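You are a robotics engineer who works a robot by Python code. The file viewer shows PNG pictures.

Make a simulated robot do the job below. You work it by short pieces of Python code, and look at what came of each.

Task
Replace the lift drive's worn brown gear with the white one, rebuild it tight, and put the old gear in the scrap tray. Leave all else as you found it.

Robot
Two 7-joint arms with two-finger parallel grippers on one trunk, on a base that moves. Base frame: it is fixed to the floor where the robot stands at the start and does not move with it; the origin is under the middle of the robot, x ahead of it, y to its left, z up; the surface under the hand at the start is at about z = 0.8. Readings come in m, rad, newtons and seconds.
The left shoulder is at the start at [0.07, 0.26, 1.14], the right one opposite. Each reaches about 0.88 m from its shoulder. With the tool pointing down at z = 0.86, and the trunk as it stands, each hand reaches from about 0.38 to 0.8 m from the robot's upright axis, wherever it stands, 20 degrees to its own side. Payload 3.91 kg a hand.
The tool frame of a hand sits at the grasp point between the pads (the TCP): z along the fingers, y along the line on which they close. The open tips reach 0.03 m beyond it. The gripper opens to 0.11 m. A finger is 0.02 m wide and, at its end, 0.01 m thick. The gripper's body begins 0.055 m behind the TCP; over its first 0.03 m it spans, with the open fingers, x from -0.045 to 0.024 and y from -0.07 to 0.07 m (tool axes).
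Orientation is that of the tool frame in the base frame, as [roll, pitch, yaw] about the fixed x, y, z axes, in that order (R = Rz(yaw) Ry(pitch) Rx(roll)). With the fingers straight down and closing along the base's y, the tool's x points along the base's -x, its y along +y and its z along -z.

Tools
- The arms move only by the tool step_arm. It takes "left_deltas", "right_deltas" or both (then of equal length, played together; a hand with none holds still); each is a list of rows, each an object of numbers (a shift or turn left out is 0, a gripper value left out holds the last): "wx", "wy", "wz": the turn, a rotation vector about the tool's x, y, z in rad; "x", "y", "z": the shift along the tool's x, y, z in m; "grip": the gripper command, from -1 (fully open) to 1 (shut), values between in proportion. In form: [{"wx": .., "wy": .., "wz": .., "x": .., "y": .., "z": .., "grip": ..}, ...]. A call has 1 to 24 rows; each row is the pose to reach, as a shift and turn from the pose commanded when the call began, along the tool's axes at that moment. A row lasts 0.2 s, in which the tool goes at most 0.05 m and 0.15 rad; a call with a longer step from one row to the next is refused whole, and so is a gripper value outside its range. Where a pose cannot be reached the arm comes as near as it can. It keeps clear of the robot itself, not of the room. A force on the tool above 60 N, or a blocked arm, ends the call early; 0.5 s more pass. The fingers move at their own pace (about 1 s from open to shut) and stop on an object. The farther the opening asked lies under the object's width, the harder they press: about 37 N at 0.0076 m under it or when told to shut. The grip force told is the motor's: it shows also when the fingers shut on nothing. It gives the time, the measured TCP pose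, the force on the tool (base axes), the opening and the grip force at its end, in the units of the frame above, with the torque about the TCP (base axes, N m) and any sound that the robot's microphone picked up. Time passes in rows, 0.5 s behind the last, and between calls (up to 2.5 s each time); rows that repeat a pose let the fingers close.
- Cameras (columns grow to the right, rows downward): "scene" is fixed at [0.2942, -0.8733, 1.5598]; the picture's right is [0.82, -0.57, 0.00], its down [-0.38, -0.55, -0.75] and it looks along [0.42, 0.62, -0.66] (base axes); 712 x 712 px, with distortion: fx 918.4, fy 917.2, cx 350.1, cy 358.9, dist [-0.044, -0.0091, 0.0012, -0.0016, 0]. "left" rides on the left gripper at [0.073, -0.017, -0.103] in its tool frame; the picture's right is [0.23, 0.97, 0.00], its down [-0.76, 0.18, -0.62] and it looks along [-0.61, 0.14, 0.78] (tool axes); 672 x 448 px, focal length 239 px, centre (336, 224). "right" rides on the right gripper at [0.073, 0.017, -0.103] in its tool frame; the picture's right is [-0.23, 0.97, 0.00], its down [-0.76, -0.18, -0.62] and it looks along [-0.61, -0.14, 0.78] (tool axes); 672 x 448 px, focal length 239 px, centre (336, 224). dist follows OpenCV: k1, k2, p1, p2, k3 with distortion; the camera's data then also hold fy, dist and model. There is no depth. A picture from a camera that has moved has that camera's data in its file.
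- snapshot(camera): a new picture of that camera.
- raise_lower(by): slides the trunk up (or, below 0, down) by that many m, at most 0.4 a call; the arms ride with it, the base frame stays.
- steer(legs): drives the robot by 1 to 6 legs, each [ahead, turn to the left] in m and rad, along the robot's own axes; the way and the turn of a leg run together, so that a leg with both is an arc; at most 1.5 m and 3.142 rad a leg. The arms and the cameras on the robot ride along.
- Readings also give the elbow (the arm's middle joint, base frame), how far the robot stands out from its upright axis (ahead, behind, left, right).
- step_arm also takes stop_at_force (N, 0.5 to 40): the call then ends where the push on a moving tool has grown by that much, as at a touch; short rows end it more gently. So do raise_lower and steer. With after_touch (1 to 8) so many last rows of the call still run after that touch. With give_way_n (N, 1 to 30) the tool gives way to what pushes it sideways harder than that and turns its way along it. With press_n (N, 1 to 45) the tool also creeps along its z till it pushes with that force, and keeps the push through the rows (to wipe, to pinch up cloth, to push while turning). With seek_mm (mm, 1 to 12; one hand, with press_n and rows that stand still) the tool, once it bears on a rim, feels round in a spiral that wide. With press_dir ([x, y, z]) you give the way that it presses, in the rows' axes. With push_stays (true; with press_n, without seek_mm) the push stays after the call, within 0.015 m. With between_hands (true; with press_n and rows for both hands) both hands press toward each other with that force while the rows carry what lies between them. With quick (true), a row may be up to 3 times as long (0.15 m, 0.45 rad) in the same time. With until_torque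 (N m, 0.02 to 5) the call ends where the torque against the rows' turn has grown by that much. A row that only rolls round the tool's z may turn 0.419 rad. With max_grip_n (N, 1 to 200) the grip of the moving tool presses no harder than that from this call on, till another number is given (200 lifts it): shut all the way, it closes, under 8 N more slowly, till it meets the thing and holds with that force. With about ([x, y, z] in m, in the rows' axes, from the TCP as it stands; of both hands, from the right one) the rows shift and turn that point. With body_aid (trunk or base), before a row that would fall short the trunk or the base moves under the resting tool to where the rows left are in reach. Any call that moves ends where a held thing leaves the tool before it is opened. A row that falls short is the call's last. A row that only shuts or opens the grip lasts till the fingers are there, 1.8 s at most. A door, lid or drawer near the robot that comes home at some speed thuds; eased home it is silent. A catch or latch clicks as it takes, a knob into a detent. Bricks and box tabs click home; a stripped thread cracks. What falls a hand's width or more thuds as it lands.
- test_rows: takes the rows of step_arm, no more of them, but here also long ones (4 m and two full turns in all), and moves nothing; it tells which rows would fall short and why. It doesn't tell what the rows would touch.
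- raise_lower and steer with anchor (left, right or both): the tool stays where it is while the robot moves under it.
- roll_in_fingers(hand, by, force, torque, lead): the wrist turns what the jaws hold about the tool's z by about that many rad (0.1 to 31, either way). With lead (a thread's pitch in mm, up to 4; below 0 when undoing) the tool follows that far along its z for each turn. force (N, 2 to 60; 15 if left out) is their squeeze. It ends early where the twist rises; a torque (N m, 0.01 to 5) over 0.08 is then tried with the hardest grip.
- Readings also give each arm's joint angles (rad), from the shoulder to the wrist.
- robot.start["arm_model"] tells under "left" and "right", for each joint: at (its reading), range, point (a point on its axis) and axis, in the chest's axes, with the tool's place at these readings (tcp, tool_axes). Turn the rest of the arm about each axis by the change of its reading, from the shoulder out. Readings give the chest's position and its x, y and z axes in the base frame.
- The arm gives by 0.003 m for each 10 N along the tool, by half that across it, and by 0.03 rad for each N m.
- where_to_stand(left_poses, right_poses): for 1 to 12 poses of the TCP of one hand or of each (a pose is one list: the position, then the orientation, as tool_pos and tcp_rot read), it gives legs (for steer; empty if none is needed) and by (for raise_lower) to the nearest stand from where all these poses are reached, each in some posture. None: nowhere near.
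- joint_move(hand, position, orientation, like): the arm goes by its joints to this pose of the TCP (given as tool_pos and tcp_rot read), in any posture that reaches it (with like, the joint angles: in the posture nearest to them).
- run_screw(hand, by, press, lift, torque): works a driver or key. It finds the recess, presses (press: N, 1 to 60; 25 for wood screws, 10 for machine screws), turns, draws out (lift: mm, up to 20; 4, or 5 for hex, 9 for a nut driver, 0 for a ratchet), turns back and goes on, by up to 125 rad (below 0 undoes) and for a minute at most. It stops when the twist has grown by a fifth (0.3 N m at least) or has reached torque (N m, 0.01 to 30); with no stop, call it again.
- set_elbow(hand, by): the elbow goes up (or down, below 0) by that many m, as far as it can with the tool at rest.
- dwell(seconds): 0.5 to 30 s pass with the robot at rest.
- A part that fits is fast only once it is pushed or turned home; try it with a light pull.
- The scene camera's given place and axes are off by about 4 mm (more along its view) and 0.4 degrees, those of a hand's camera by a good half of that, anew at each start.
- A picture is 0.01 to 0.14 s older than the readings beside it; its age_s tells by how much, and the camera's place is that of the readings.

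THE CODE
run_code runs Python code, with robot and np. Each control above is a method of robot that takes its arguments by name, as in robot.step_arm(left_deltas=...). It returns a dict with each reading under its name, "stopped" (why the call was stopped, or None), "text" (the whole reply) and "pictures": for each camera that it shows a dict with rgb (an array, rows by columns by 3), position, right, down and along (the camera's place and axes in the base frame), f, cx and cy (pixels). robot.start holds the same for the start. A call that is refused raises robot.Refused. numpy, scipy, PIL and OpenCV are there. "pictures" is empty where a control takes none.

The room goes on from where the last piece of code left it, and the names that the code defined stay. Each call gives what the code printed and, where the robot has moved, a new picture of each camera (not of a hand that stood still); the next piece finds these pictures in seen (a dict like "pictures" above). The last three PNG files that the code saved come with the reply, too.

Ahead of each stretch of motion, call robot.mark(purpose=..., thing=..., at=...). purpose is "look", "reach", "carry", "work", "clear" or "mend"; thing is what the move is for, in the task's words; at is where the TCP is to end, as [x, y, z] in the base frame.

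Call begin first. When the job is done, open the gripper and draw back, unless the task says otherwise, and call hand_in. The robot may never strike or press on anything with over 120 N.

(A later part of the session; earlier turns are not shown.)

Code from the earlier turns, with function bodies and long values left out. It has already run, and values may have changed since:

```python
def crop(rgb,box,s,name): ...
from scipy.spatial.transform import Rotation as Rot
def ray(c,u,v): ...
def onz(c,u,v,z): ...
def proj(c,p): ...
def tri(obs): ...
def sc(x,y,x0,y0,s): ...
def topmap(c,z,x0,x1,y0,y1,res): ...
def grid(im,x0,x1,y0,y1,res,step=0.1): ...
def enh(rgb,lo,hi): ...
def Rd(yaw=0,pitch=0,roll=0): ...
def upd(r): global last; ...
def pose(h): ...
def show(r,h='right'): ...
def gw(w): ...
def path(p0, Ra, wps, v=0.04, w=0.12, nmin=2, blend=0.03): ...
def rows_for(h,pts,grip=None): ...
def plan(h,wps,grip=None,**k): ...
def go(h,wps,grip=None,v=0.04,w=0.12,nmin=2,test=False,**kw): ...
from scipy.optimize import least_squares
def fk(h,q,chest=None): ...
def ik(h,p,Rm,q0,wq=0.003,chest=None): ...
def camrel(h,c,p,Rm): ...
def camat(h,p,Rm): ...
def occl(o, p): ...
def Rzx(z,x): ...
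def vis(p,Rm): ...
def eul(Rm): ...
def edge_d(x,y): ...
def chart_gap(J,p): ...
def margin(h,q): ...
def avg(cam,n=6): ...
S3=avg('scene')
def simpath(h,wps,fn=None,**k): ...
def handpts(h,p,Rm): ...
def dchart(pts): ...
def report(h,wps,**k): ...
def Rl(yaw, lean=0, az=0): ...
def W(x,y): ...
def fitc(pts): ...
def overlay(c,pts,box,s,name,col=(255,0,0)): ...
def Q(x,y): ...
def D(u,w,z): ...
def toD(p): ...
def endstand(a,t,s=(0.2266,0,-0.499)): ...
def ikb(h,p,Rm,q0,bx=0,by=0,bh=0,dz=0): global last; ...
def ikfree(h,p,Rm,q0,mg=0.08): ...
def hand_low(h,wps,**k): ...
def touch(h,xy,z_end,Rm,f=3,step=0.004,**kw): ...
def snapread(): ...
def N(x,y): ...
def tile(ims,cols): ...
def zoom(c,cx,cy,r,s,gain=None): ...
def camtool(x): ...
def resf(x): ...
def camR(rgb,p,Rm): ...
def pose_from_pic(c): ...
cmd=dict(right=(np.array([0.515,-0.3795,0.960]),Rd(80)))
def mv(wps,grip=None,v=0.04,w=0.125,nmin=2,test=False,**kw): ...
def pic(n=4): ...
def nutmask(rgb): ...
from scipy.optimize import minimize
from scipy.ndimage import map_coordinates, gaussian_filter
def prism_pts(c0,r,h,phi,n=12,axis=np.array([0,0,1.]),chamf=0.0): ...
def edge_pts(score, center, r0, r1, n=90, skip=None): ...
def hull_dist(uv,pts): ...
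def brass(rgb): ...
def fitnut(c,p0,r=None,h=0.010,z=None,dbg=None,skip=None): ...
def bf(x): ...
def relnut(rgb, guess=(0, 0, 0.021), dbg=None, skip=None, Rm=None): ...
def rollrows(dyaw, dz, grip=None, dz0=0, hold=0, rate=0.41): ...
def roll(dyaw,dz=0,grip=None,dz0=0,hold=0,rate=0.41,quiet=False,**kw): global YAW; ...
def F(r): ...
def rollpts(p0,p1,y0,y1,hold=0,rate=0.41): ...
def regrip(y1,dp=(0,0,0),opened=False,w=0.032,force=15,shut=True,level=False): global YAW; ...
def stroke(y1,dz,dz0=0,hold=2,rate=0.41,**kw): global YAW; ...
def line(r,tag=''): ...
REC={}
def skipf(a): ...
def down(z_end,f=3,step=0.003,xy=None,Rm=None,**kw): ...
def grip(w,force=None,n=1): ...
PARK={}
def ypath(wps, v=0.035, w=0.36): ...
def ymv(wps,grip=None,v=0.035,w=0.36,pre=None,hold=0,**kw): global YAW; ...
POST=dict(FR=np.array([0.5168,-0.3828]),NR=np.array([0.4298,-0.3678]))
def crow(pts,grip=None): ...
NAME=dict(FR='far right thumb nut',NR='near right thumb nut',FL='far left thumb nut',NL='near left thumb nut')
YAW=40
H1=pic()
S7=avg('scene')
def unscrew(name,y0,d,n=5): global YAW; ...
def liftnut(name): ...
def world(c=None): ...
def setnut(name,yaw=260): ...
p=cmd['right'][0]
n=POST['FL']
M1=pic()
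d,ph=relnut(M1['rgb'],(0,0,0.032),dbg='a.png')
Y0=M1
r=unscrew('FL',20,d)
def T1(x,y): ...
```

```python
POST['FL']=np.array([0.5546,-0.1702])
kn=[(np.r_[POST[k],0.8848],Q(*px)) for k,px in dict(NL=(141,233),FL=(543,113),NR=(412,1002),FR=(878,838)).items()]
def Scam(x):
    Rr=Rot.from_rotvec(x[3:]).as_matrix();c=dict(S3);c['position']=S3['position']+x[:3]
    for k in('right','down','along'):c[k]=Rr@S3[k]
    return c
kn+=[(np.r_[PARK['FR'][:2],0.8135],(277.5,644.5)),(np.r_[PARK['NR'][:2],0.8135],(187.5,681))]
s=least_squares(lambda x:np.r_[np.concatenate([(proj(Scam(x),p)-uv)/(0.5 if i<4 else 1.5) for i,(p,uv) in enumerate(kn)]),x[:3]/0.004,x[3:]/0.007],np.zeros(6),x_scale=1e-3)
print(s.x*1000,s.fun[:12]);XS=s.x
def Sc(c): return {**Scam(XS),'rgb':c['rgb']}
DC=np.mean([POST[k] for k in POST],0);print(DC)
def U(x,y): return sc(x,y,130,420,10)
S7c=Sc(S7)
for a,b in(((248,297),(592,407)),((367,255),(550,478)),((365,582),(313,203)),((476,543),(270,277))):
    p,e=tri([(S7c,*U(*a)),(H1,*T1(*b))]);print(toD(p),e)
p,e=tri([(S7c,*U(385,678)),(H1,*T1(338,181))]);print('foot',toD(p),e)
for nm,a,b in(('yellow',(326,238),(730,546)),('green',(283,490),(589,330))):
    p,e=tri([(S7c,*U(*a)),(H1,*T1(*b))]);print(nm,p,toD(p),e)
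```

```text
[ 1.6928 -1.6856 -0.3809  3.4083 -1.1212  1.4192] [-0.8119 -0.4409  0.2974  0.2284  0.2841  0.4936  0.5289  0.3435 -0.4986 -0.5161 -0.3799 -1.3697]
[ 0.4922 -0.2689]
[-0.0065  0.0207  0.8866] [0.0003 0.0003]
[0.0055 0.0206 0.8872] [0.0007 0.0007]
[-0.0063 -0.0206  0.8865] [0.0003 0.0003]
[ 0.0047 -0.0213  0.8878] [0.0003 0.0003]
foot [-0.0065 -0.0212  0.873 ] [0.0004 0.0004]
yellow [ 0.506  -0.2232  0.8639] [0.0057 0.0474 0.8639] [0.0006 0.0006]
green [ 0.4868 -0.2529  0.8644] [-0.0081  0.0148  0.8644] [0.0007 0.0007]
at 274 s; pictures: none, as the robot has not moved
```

```python
p=cmd['right'][0]
robot.mark(purpose='reach',thing='cover',at=[DC[0],DC[1],0.906])
r=ymv([(p+[0,0,0.035],260),(p+[-0.003,-0.012,0.097],260),([DC[0]+0.003,DC[1]+0.02,0.94],260),([DC[0],DC[1],0.925],260),([DC[0],DC[1],0.907],260)],pre=gw(0.036),grip=gw(0.036),v=0.03,hold=2)
C1=pic(); crop(enh(C1['rgb'],0,200),(260,110,440,260),6,'a.png')
def box_pts(c0,du,dw,h,ang=-10):
    a=np.radians(ang);eu=np.array([np.cos(a),np.sin(a),0]);ew=np.array([-eu[1],eu[0],0])
    return np.array([c0+i*du*eu+j*dw*ew-[0,0,k*h] for i in(-1,1) for j in(-1,1) for k in(0,1)])
overlay(C1,box_pts(np.r_[DC,0.887],0.006,0.021,0.014),(280,120,400,260),8,'b.png')
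```

```text
mv t 277.5 stop None p [ 0.4906 -0.2695  0.9068] lean [-0.0006  0.0001] F [ 0.09  0.08 -0.22] Mz 0.02 w 0.036 q7 -1.637
   read-cmd mm [-1.625 -0.6   -0.2  ]
   pic pose-cmd mm [-0.4316 -1.7139 -0.6415]
at 277 s; pictures: scene, right, a.png, b.png
```

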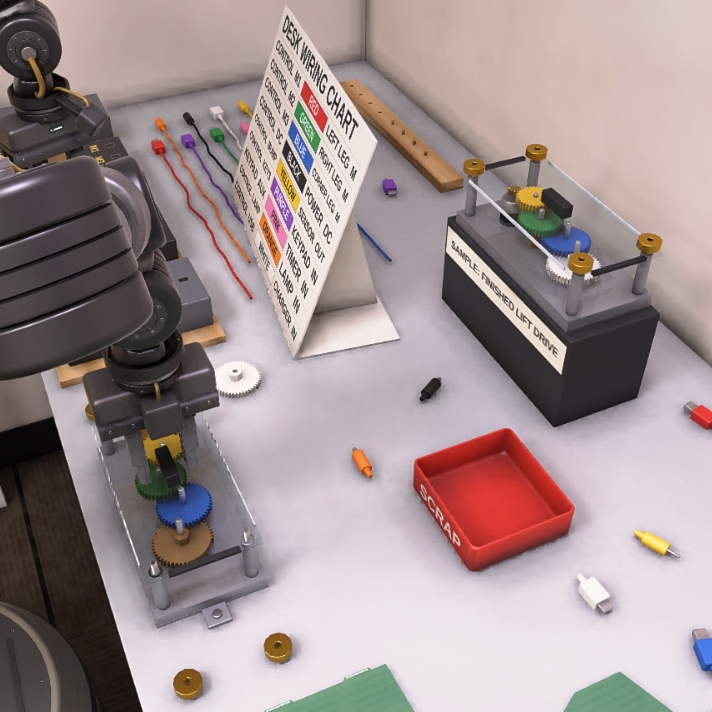

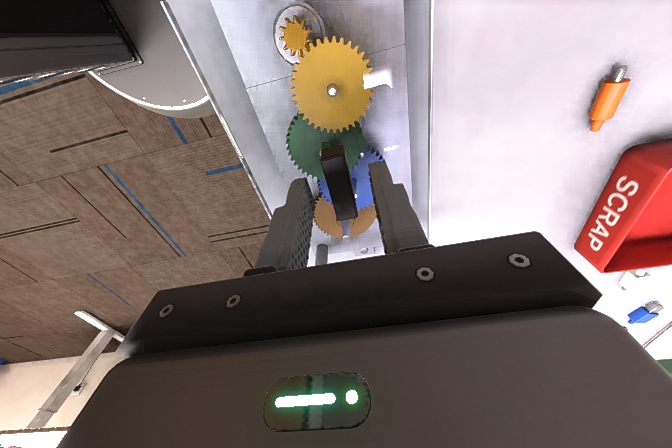

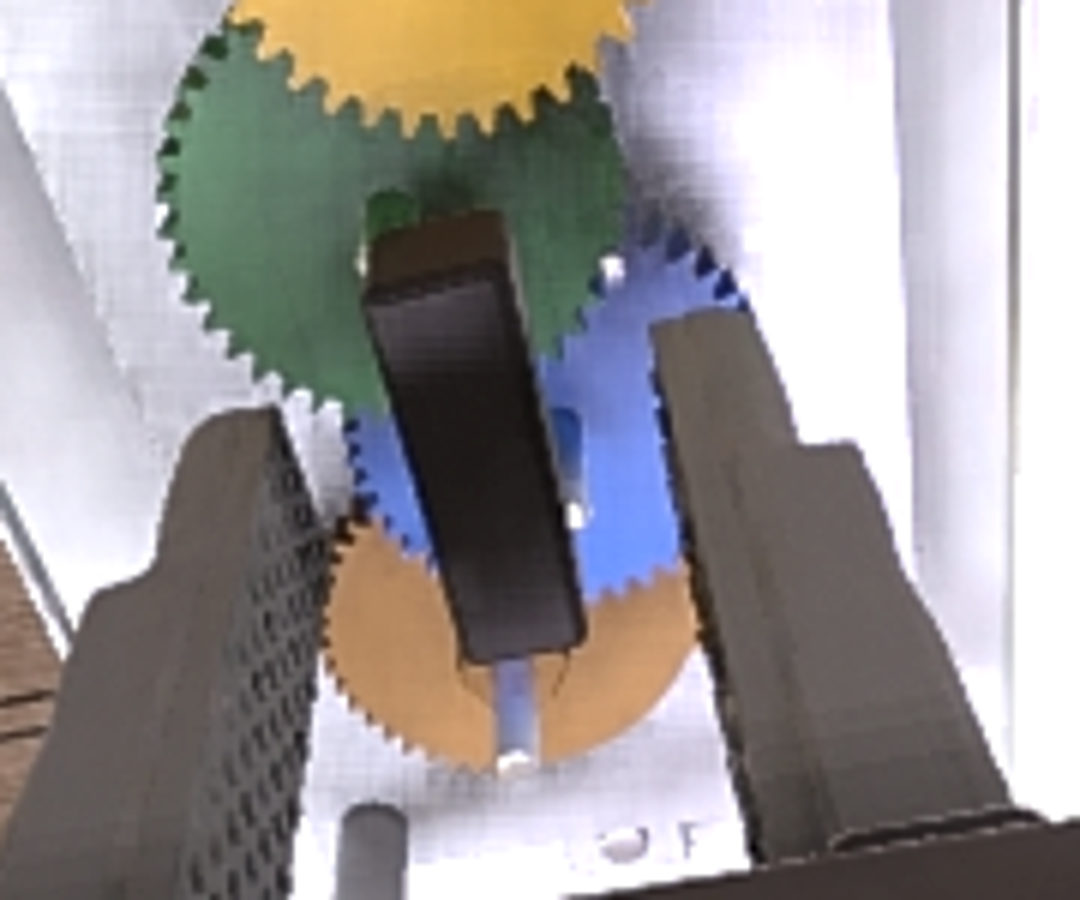

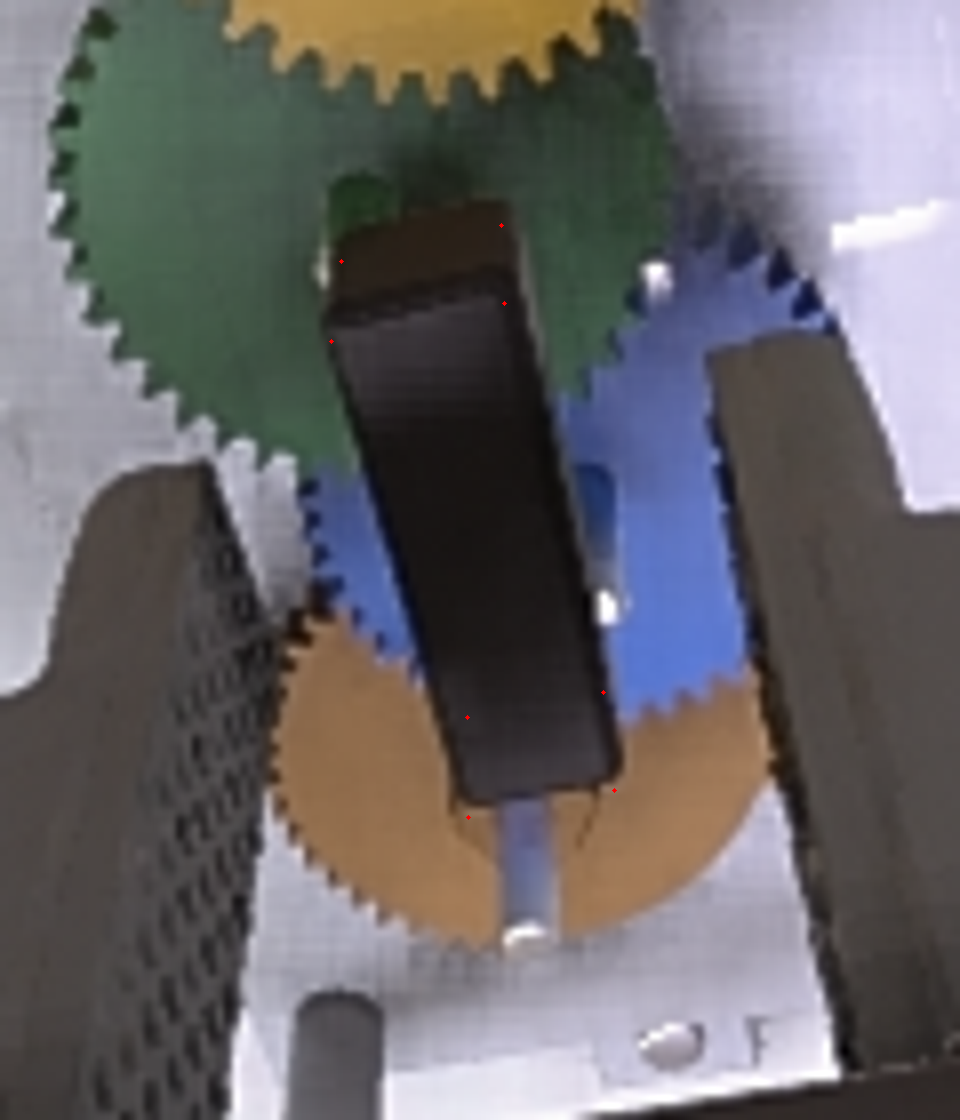

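```python
r=grip(0,force=30)
C2=pic(); REC['cover']=dict(seat=cmd['right'][0].copy(),world=world(),img=C2)
PC=D(0.135,-0.105,0.8)
robot.mark(purpose='carry',thing='cover',at=[PC[0],PC[1],0.845])
r=mv([(cmd['right'][0]+[0,0,0.028],None)],v=0.005,stop_at_force=7)
C3=pic(); S8=avg('scene',4); crop(S8['rgb'],(70,360,290,640),4,'a.png')
tile([zoom(C2,340,185,50,6),zoom(C3,340,185,50,6)],2).save('b.png')
```

```text
grip t 278.6 stop None p [ 0.4911 -0.2696  0.9065] lean [-0.0017 -0.0007] F [-0.05  0.18  0.06] Mz -0.02 w 0.0133 q7 -1.639
   gf 29.4
   pic pose-cmd mm [-0.0425 -1.7319 -0.8264]
t 280.4 stop None | p [ 0.4928 -0.2703  0.9361] yaw -100.0 z [-0.0017 -0.0007 -1.    ] F [-0.5, 0.4, -1.3] M [-0.01, -0.02, -0.02] w 0.0133 gf 28.4
   read-cmd mm [ 0.575 -1.4    1.1  ]
   pic pose-cmd mm [ 0.4893 -1.6342 -0.2958]
at 280 s; pictures: scene, right, a.png, b.png
```

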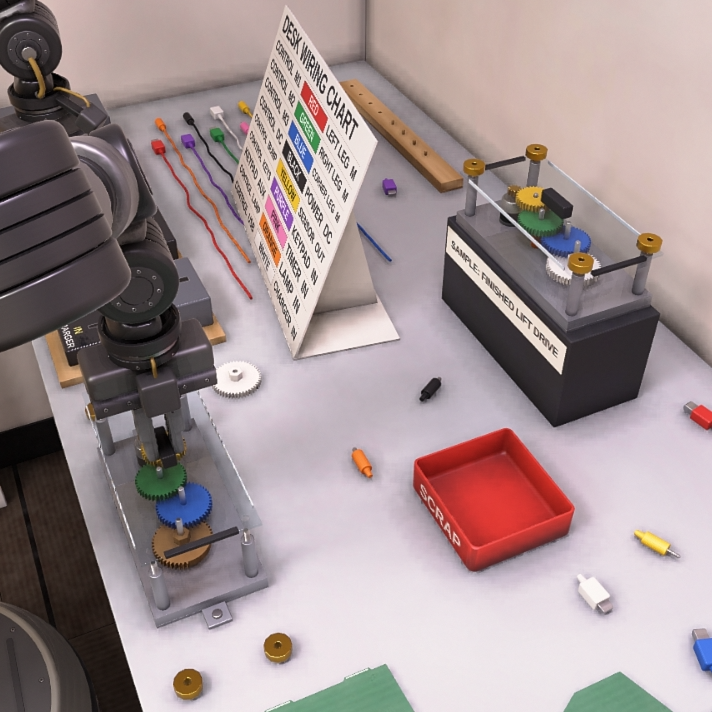

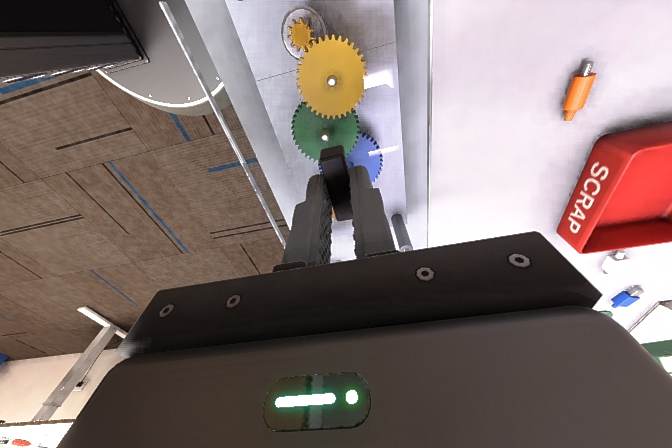

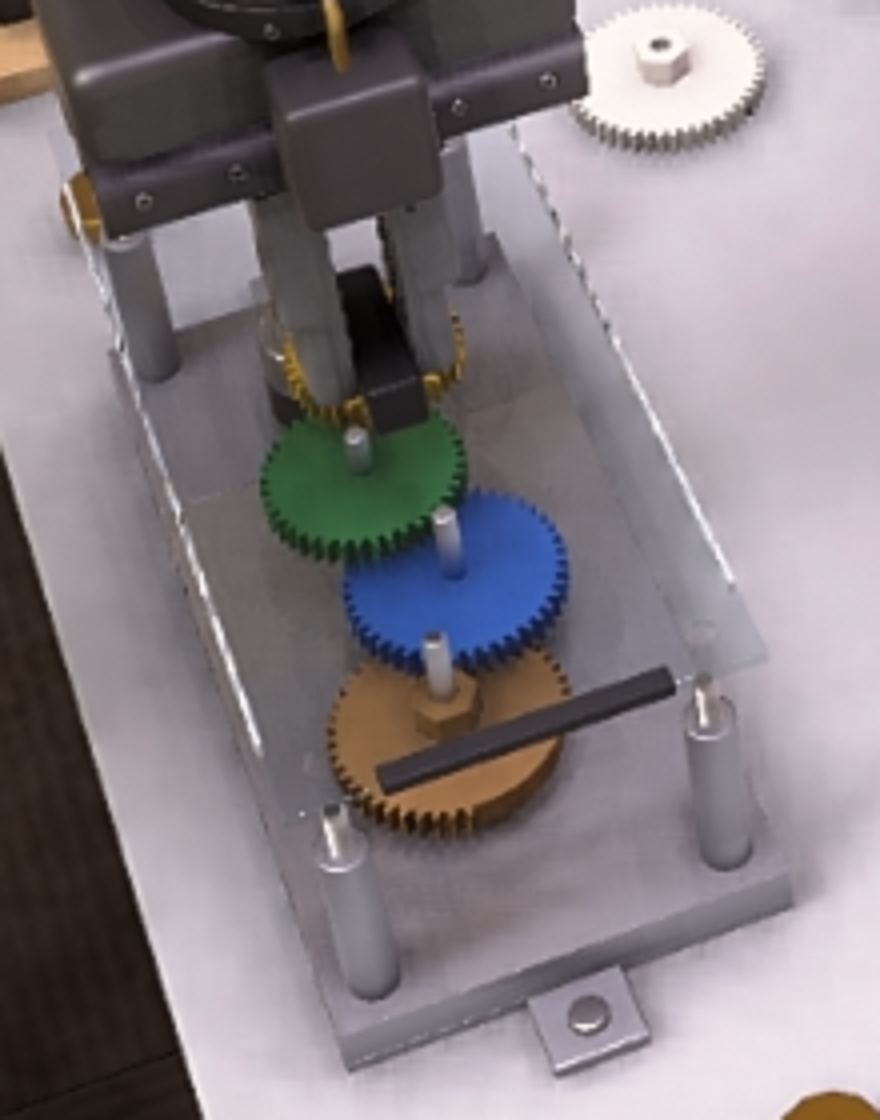

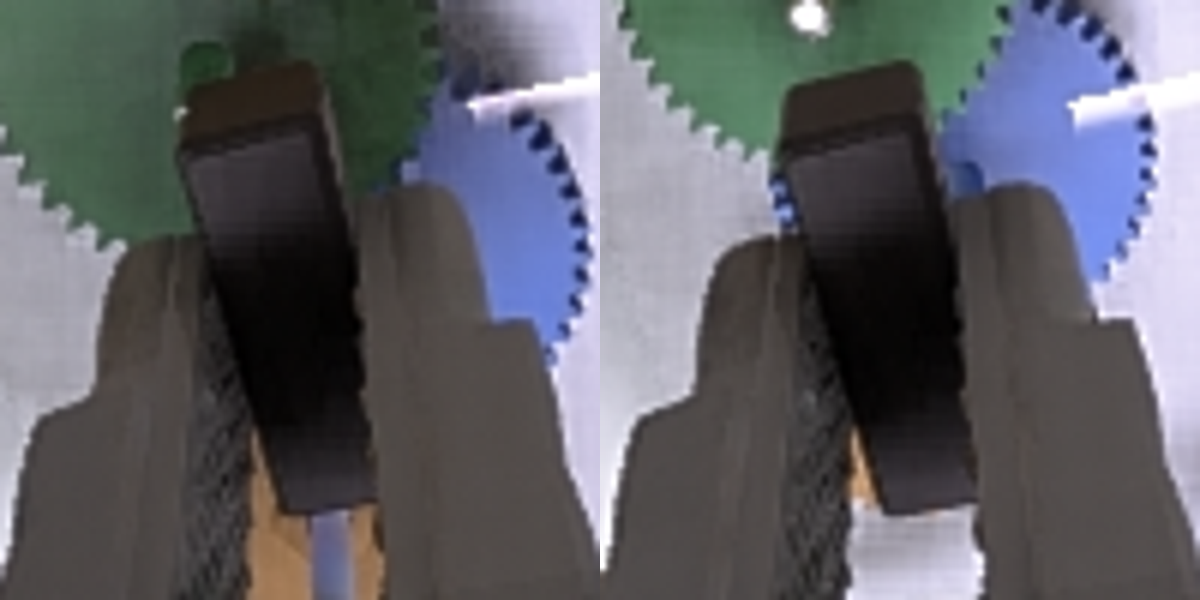

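```python
PC=D(0.13,-0.105,0.8);p=cmd['right'][0]
r=ymv([(p+[0.004,-0.002,0.014],260),([PC[0]-0.004,PC[1]+0.004,0.945],260),([PC[0],PC[1],0.91],260),([PC[0],PC[1],0.858],260)],v=0.025)
C4=pic(2)
r=down(0.835,f=4)
C5=pic(); REC['cover']['park']=cmd['right'][0].copy()
tile([zoom(C2,340,185,50,6),zoom(C5,340,185,50,6)],2).save('b.png')
```

```text
mv t 283.4 stop None p [ 0.6014 -0.3951  0.8577] lean [-0.0016  0.0003] F [ 0.6 -0.5 -0.2] Mz 0.02 w 0.0133 q7 -2.255
   read-cmd mm [-0.6169 -0.2209 -0.3   ]
   pic pose-cmd mm [ 0.506   0.3331 -1.0619]
down t 285.7 stop stopped in row 8 (right hand): the force on the tool changed by as much as was asked; the commanded pose now lies on the row's line, as far along as the tool got p [ 0.6032 -0.3944  0.838 ] lean [-0.0016  0.0003] F [-0.3 -0.5 -1.9] Mz 0.02 w 0.0133 q7 -2.265
   pic pose-cmd mm [ 1.5648 -1.412   1.4133]
at 286 s; pictures: scene, right, b.png
```

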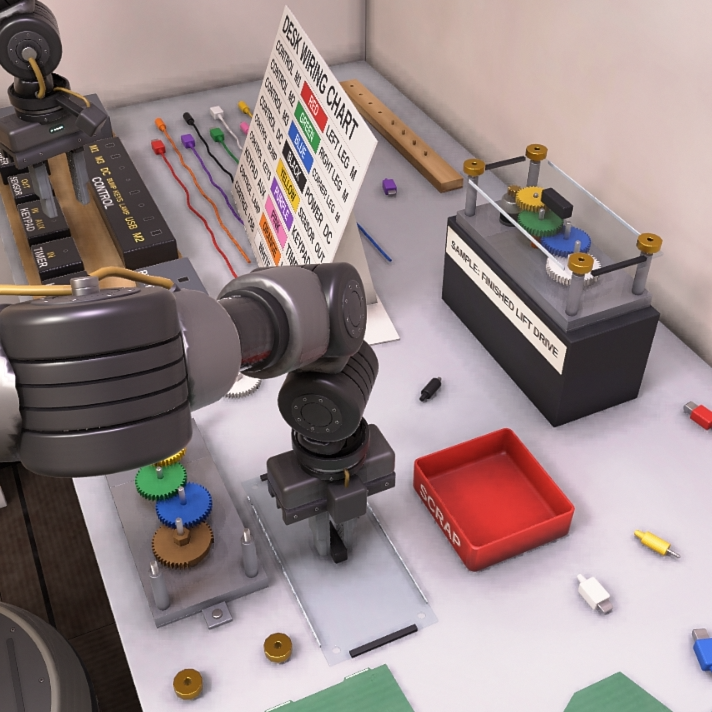

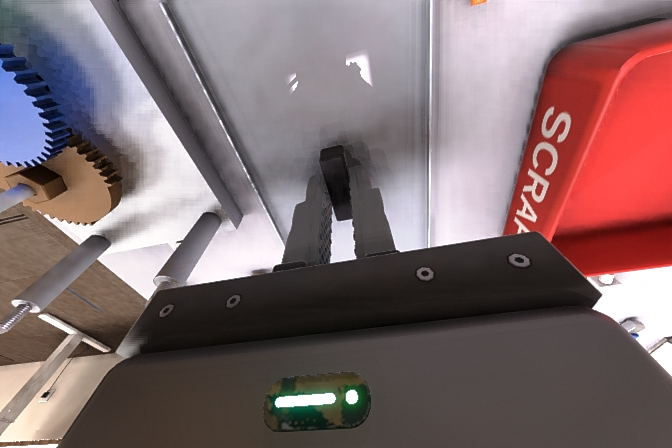

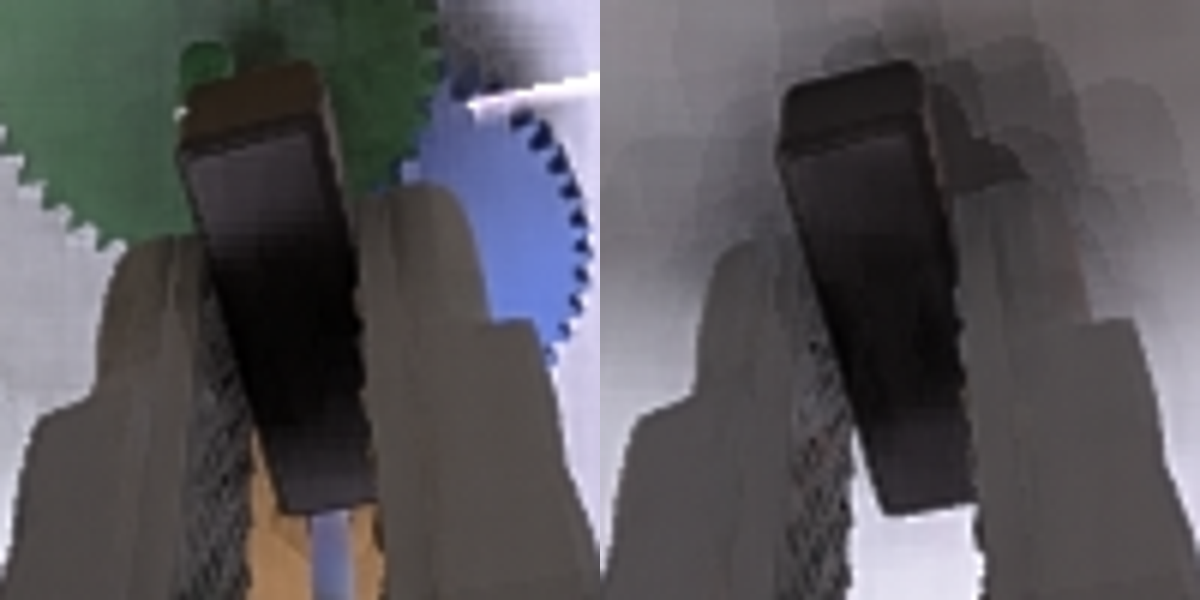

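```python
S8c=Sc(S8)
C3w=camR(C3['rgb'],cmd0:=np.array([0.4927,-0.2703,0.9352]),Rd(260)); C1w=camR(C1['rgb'],np.array([0.4913,-0.2701,0.9066]),Rd(260))
def E(x,y): return sc(x,y,70,360,4)
def C(x,y): return sc(x,y,260,110,6)
SH={}
for nm,ob in dict(blue=[(S8c,*E(444,513)),(C1w,*C(575,512))],brown=[(S8c,*E(434,637)),(C1w,*C(513,762))],green=[(S8c,*E(357,434)),(H1,*T1(589,330)),(C3w,324.3,137.3)],yellow=[(S7c,*U(326,238)),(H1,*T1(730,546)),(C3w,331.3,80.7),(C1w,331.8,90.3)]).items():
    p,e=tri(ob);SH[nm]=p;print(nm,p,toD(p),e)
crop(S8['rgb'],(130,440,230,590),8,'a.png'); crop(C3['rgb'],(270,0,400,190),6,'b.png'); crop(enh(C5['rgb'],0,200),(0,30,140,240),6,'c.png')
```

```text
blue [ 0.4953 -0.2886  0.8641] [ 0.0064 -0.0189  0.8641] [0.0003 0.0003]
brown [ 0.4749 -0.3223  0.8644] [-0.0078 -0.0556  0.8644] [0.0005 0.0005]
green [ 0.4879 -0.2525  0.8632] [-0.0071  0.0154  0.8632] [0.0011 0.0015 0.0006]
yellow [ 0.5066 -0.2225  0.8627] [0.0061 0.0482 0.8627] [0.0005 0.0011 0.0009 0.0003]
at 286 s; pictures: a.png, b.png, c.png
```

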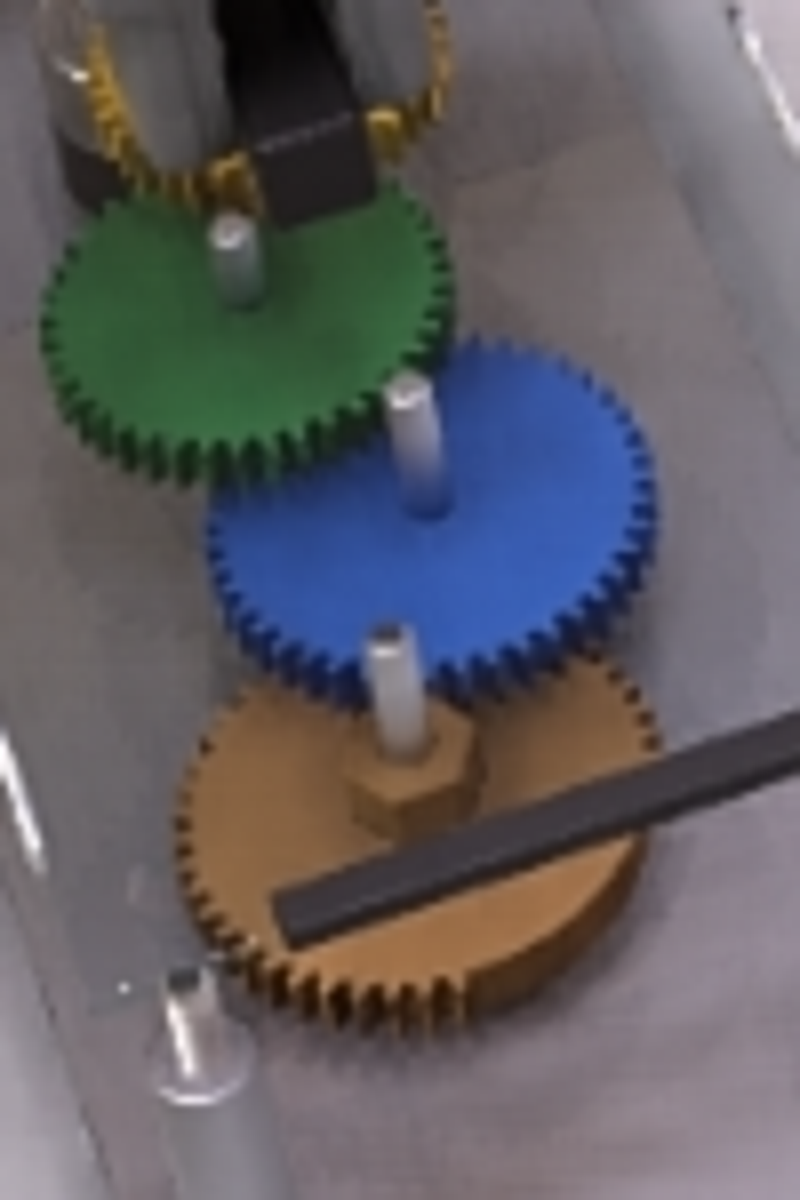

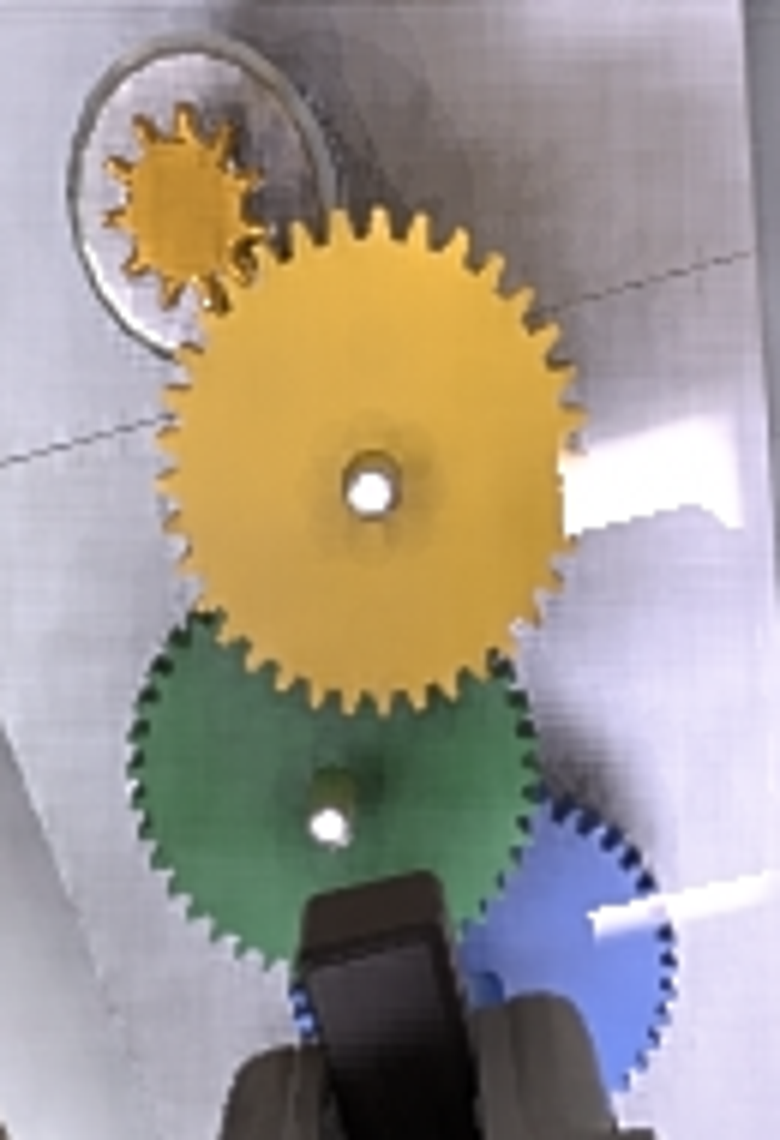

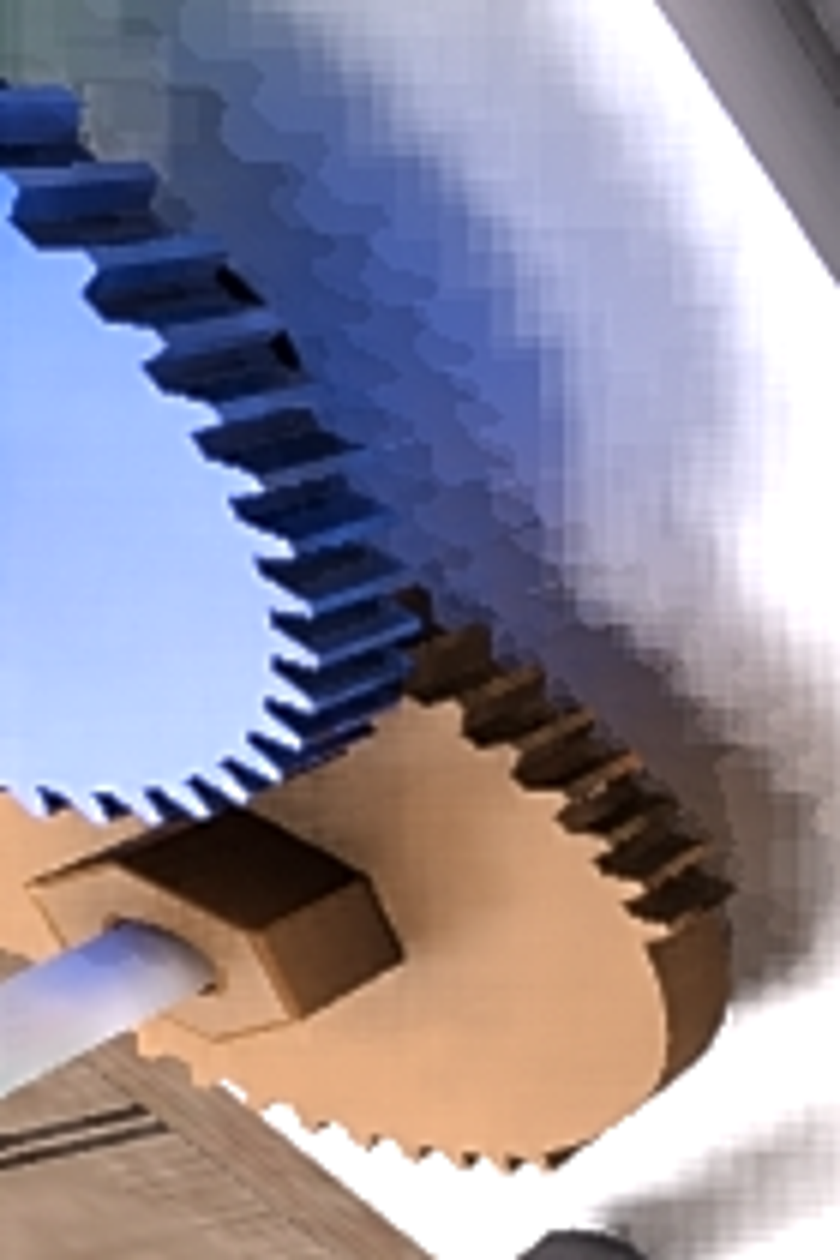

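```python
def zon(c,uv,xy):
    zs=np.arange(0.80,0.88,0.0001);return zs[np.argmin(np.linalg.norm(proj(c,np.c_[np.tile(xy,(len(zs),1)),zs])-uv,axis=1))]
def G8(x,y): return sc(x,y,130,440,8)
print('green top',zon(S8c,G8(240,290),SH['green'][:2]),'blue top',zon(S8c,G8(428,499),SH['blue'][:2]),'hub top',zon(S8c,G8(408,742),SH['brown'][:2]))
def score(rgb,col):
    f=rgb.astype(float);R,G,B=f[...,0],f[...,1],f[...,2]
    return dict(yellow=(R+G)/2-B,green=G-(R+B)/2+0.15*G,blue=B-R+0.2*B,brown=R-B+0.2*R,white=(R+G+B)/3,motor=(R+G)/2-B)[col]
def ring(c,sco,cen,r,th):
    uv=proj(c,np.c_[cen[0]+r*np.cos(th),cen[1]+r*np.sin(th),np.full(len(th),cen[2])])
    return map_coordinates(sco,[uv[:,1],uv[:,0]],order=3,prefilter=False,mode='nearest')
th=np.radians(np.arange(0,360,0.5))
for col,z,c in(('yellow',0.860,C3w),('green',0.850,C3w),('blue',0.840,S8c),('brown',0.830,S8c),('green',0.850,S8c)):
    sco=score(c['rgb'],col);best=[]
    for r_ in np.arange(0.018,0.032,0.0005):
        for dx in np.arange(-1.5,1.6,0.5)*1e-3:
            for dy in np.arange(-1.5,1.6,0.5)*1e-3:
                A=np.abs(np.fft.rfft(ring(c,sco,[SH[col][0]+dx,SH[col][1]+dy,z],r_,th)));k=25+np.argmax(A[25:70]);best.append((A[k]/360,k,r_,dx,dy))
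    print(col,np.round(max(best),4))
for a,b in(('yellow','green'),('green','blue'),('blue','brown')): print(a,b,np.linalg.norm(SH[a]-SH[b]))
```

```text
green top 0.8528999999999942 blue top 0.8424999999999954 hub top 0.8437999999999952
yellow [25.3564 35.      0.022   0.001   0.0005]
green [ 2.8378 40.      0.025   0.001   0.    ]
blue [ 2.4433 43.      0.027   0.      0.0015]
brown [ 2.2469 41.      0.0265 -0.0015  0.    ]
green [ 1.2688 40.      0.025   0.0005  0.0015]
yellow green 0.035422430533177805
green blue 0.03685880936300208
blue brown 0.039353276651867566
at 286 s; pictures: none, as the robot has not moved
```

```python
GEAR=dict(yellow=dict(N=35,z=0.861,yaw=250),green=dict(N=40,z=0.852,yaw=272),blue=dict(N=43,z=0.843,yaw=245),brown=dict(N=46,z=0.834),white=dict(N=46,z=0.834))
cmd['right']=(np.r_[cmd['right'][0][:2],0.8386],cmd['right'][1]);REC['cover']['park']=cmd['right'][0].copy()
p=cmd['right'][0];n=SH['yellow']
robot.mark(purpose='reach',thing='yellow gear',at=[n[0],n[1],0.881])
r=upd(robot.step_arm(right_deltas=[dict(grip=gw(0.032))]))
r=ymv([(p+[0,0,0.03],260),(p+[-0.01,0.015,0.095],258),([n[0]+0.008,n[1]-0.012,0.935],251),([n[0],n[1],0.92],250),([n[0],n[1],0.902],250)],grip=gw(0.06),v=0.033,w=0.125,hold=2)
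G1=pic(); print(world()); crop(G1['rgb'],(260,60,440,260),6,'a.png')
```

```text
mv t 289.2 stop None p [ 0.5061 -0.2222  0.903 ] lean [0.0031 0.001 ] F [ 0.29  0.07 -0.54] Mz -0.04 w 0.0602 q7 -1.384
   read-cmd mm [-0.5048  0.2789  1.    ]
   pic pose-cmd mm [-0.1134 -1.1265  0.1084]
[ 0.5063 -0.2228  0.9026]
at 289 s; pictures: scene, right, a.png
```

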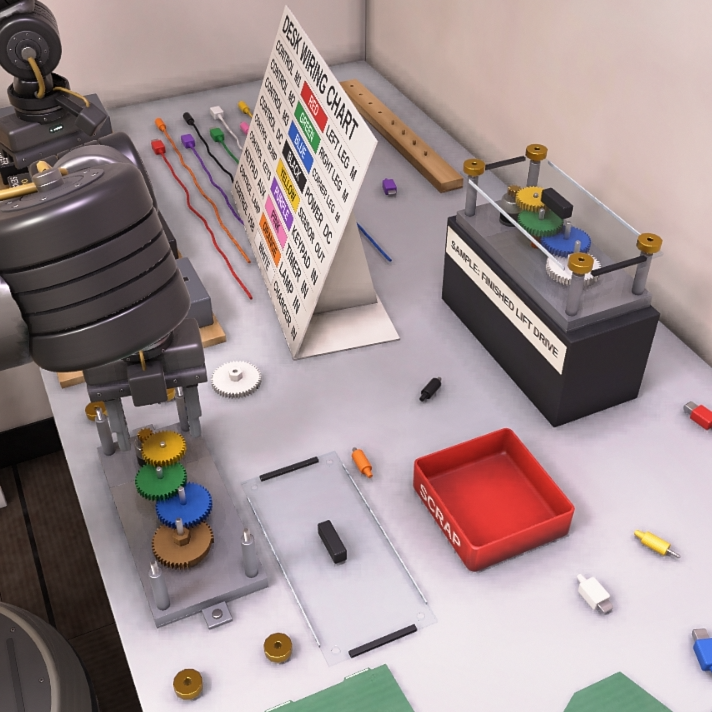

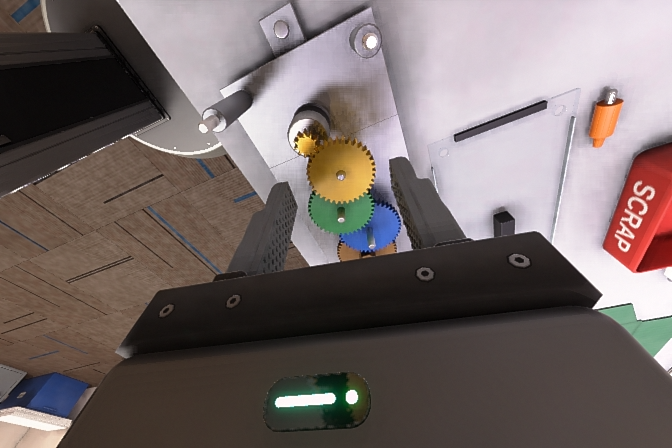

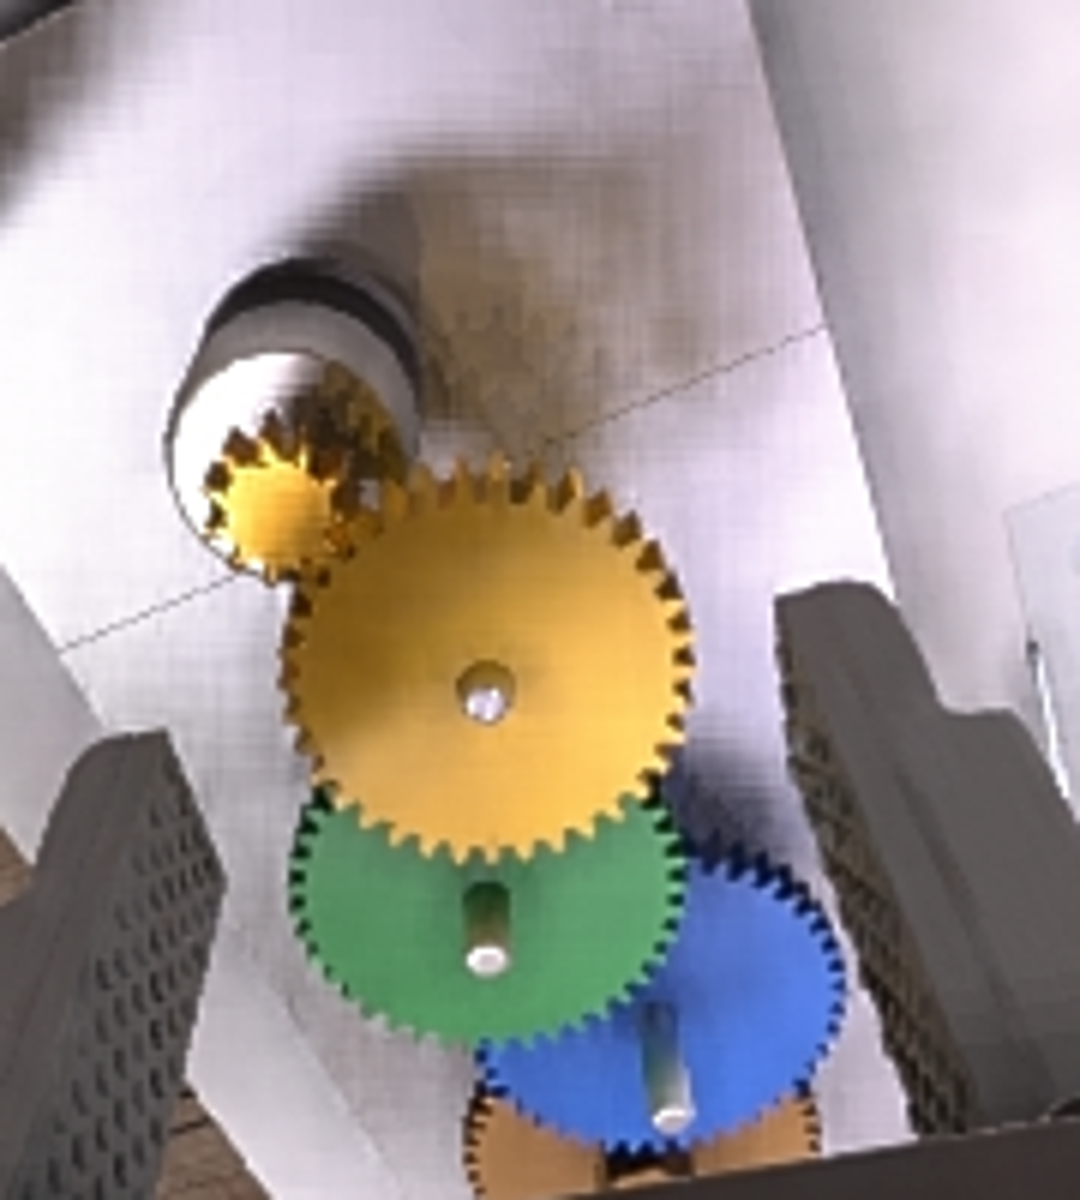

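```python
MOD=0.00125
def gearmask(r,th,N,ph,soft=0.00035):
    rp=MOD*N/2
    a=np.abs(((th-ph)*N/(2*np.pi)+0.5)%1-0.5)*2*np.pi/N*rp      # arc distance from tooth middle
    hw=np.pi*MOD/4*0.92-(r-rp)*np.tan(np.radians(20))
    d=np.maximum(np.minimum(hw-a,rp+MOD-r),rp-1.25*MOD-r)
    return 0.5+0.5*np.tanh(d/soft)
def fitgear(c,col,g,N=None,zfree=True,vis=None,dbg=None,span=0.002,sco=None):
    N=GEAR[col]['N'] if N is None else N; rp=MOD*N/2
    sco=score(c['rgb'],col) if sco is None else sco
    th=np.radians(np.arange(0,360,360/(N*10)))
    if vis is not None: th=th[vis(np.degrees(th))]
    rr=rp+np.arange(-3.5,2.6,0.5)*1e-3
    TH,RR=np.meshgrid(th,rr)
    def samp(x):
        uv=proj(c,np.c_[x[0]+(RR*np.cos(TH)).ravel(),x[1]+(RR*np.sin(TH)).ravel(),np.full(TH.size,x[2])])
        return map_coordinates(sco,[uv[:,1],uv[:,0]],order=1,mode='nearest').reshape(TH.shape)
    def hp(I):
        from scipy.ndimage import uniform_filter1d
        return I-uniform_filter1d(I,10,axis=1,mode='nearest')
    def cost(x):
        I=samp(x);M=gearmask(RR,TH,N,x[3]);a,b=hp(I),hp(M)
        from scipy.ndimage import uniform_filter1d
        nrm=np.sqrt(uniform_filter1d((a*a).mean(0),30,mode='nearest'))+2.0; a=a/nrm
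        return -(a*b).sum()/np.sqrt((a*a).sum()*(b*b).sum())
    best=[]
    for dx in np.arange(-span,span+1e-9,0.0007):
        for dy in np.arange(-span,span+1e-9,0.0007):
            I=hp(samp([g[0]+dx,g[1]+dy,g[2]]))[4:10];h=(I*np.exp(1j*N*TH[4:10])).sum();best.append((abs(h),dx,dy,np.angle(h)/N))
    _,dx,dy,ph=max(best)
    un=lambda y:np.array([g[0]+y[0]*1e-3,g[1]+y[1]*1e-3,g[2]+(y[2]*1e-3 if zfree else 0),y[3]*1e-3/rp])
    y0=np.array([dx*1e3,dy*1e3,0,ph*rp*1e3])
    s=minimize(lambda y:cost(un(y))+(0 if zfree else y[2]**2),y0,method='Nelder-Mead',options=dict(initial_simplex=np.vstack([y0,y0+np.diag([.3,.3,.8,.3])]),xatol=0.01,fatol=1e-5))
    x=un(s.x);ph=np.degrees(x[3])%(360/N)
    if dbg:
        a=x[3]+np.arange(N)*2*np.pi/N;pts=np.vstack([np.c_[x[0]+(rp+MOD)*np.cos(a),x[1]+(rp+MOD)*np.sin(a),np.full(N,x[2])],x[:3]])
        uv=proj(c,x[:3]);b=(int(uv[0])-60,int(uv[1])-60,int(uv[0])+60,int(uv[1])+60);overlay(c,pts,b,8,dbg)
    print('   %s mm'%col,x[:3]*1000,'phase %.2f of %.2f  ncc %.2f'%(ph,360/N,-s.fun));return x[:3],ph
def relcam(c): return camR(c['rgb'],np.zeros(3),cmd['right'][1])
def novis(yaw,half=32): 
    return lambda t:np.abs(((t-(yaw+90))+90)%180-90)>half
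g1=relcam(G1)
d,ph=fitgear(g1,'yellow',[0,0,-0.0415],dbg='a.png'); fitgear(g1,'yellow',[0,0,-0.0415],zfree=False)
off=SH['green']-SH['yellow']
fitgear(g1,'green',[off[0],off[1],-0.0505],vis=lambda t:np.abs((t-57+180)%360-180)>65,dbg='b.png')
print(world()+d)
```

```text
yellow mm [  1.5119   1.2677 -40.142 ] phase 2.68 of 10.29  ncc 0.69
   yellow mm [  1.1642   0.6648 -41.5   ] phase 2.67 of 10.29  ncc 0.69
   green mm [-17.4846 -28.9622 -50.4516] phase 7.91 of 9.00  ncc 0.87
[ 0.5078 -0.2215  0.8625]
at 289 s; pictures: a.png, b.png
```

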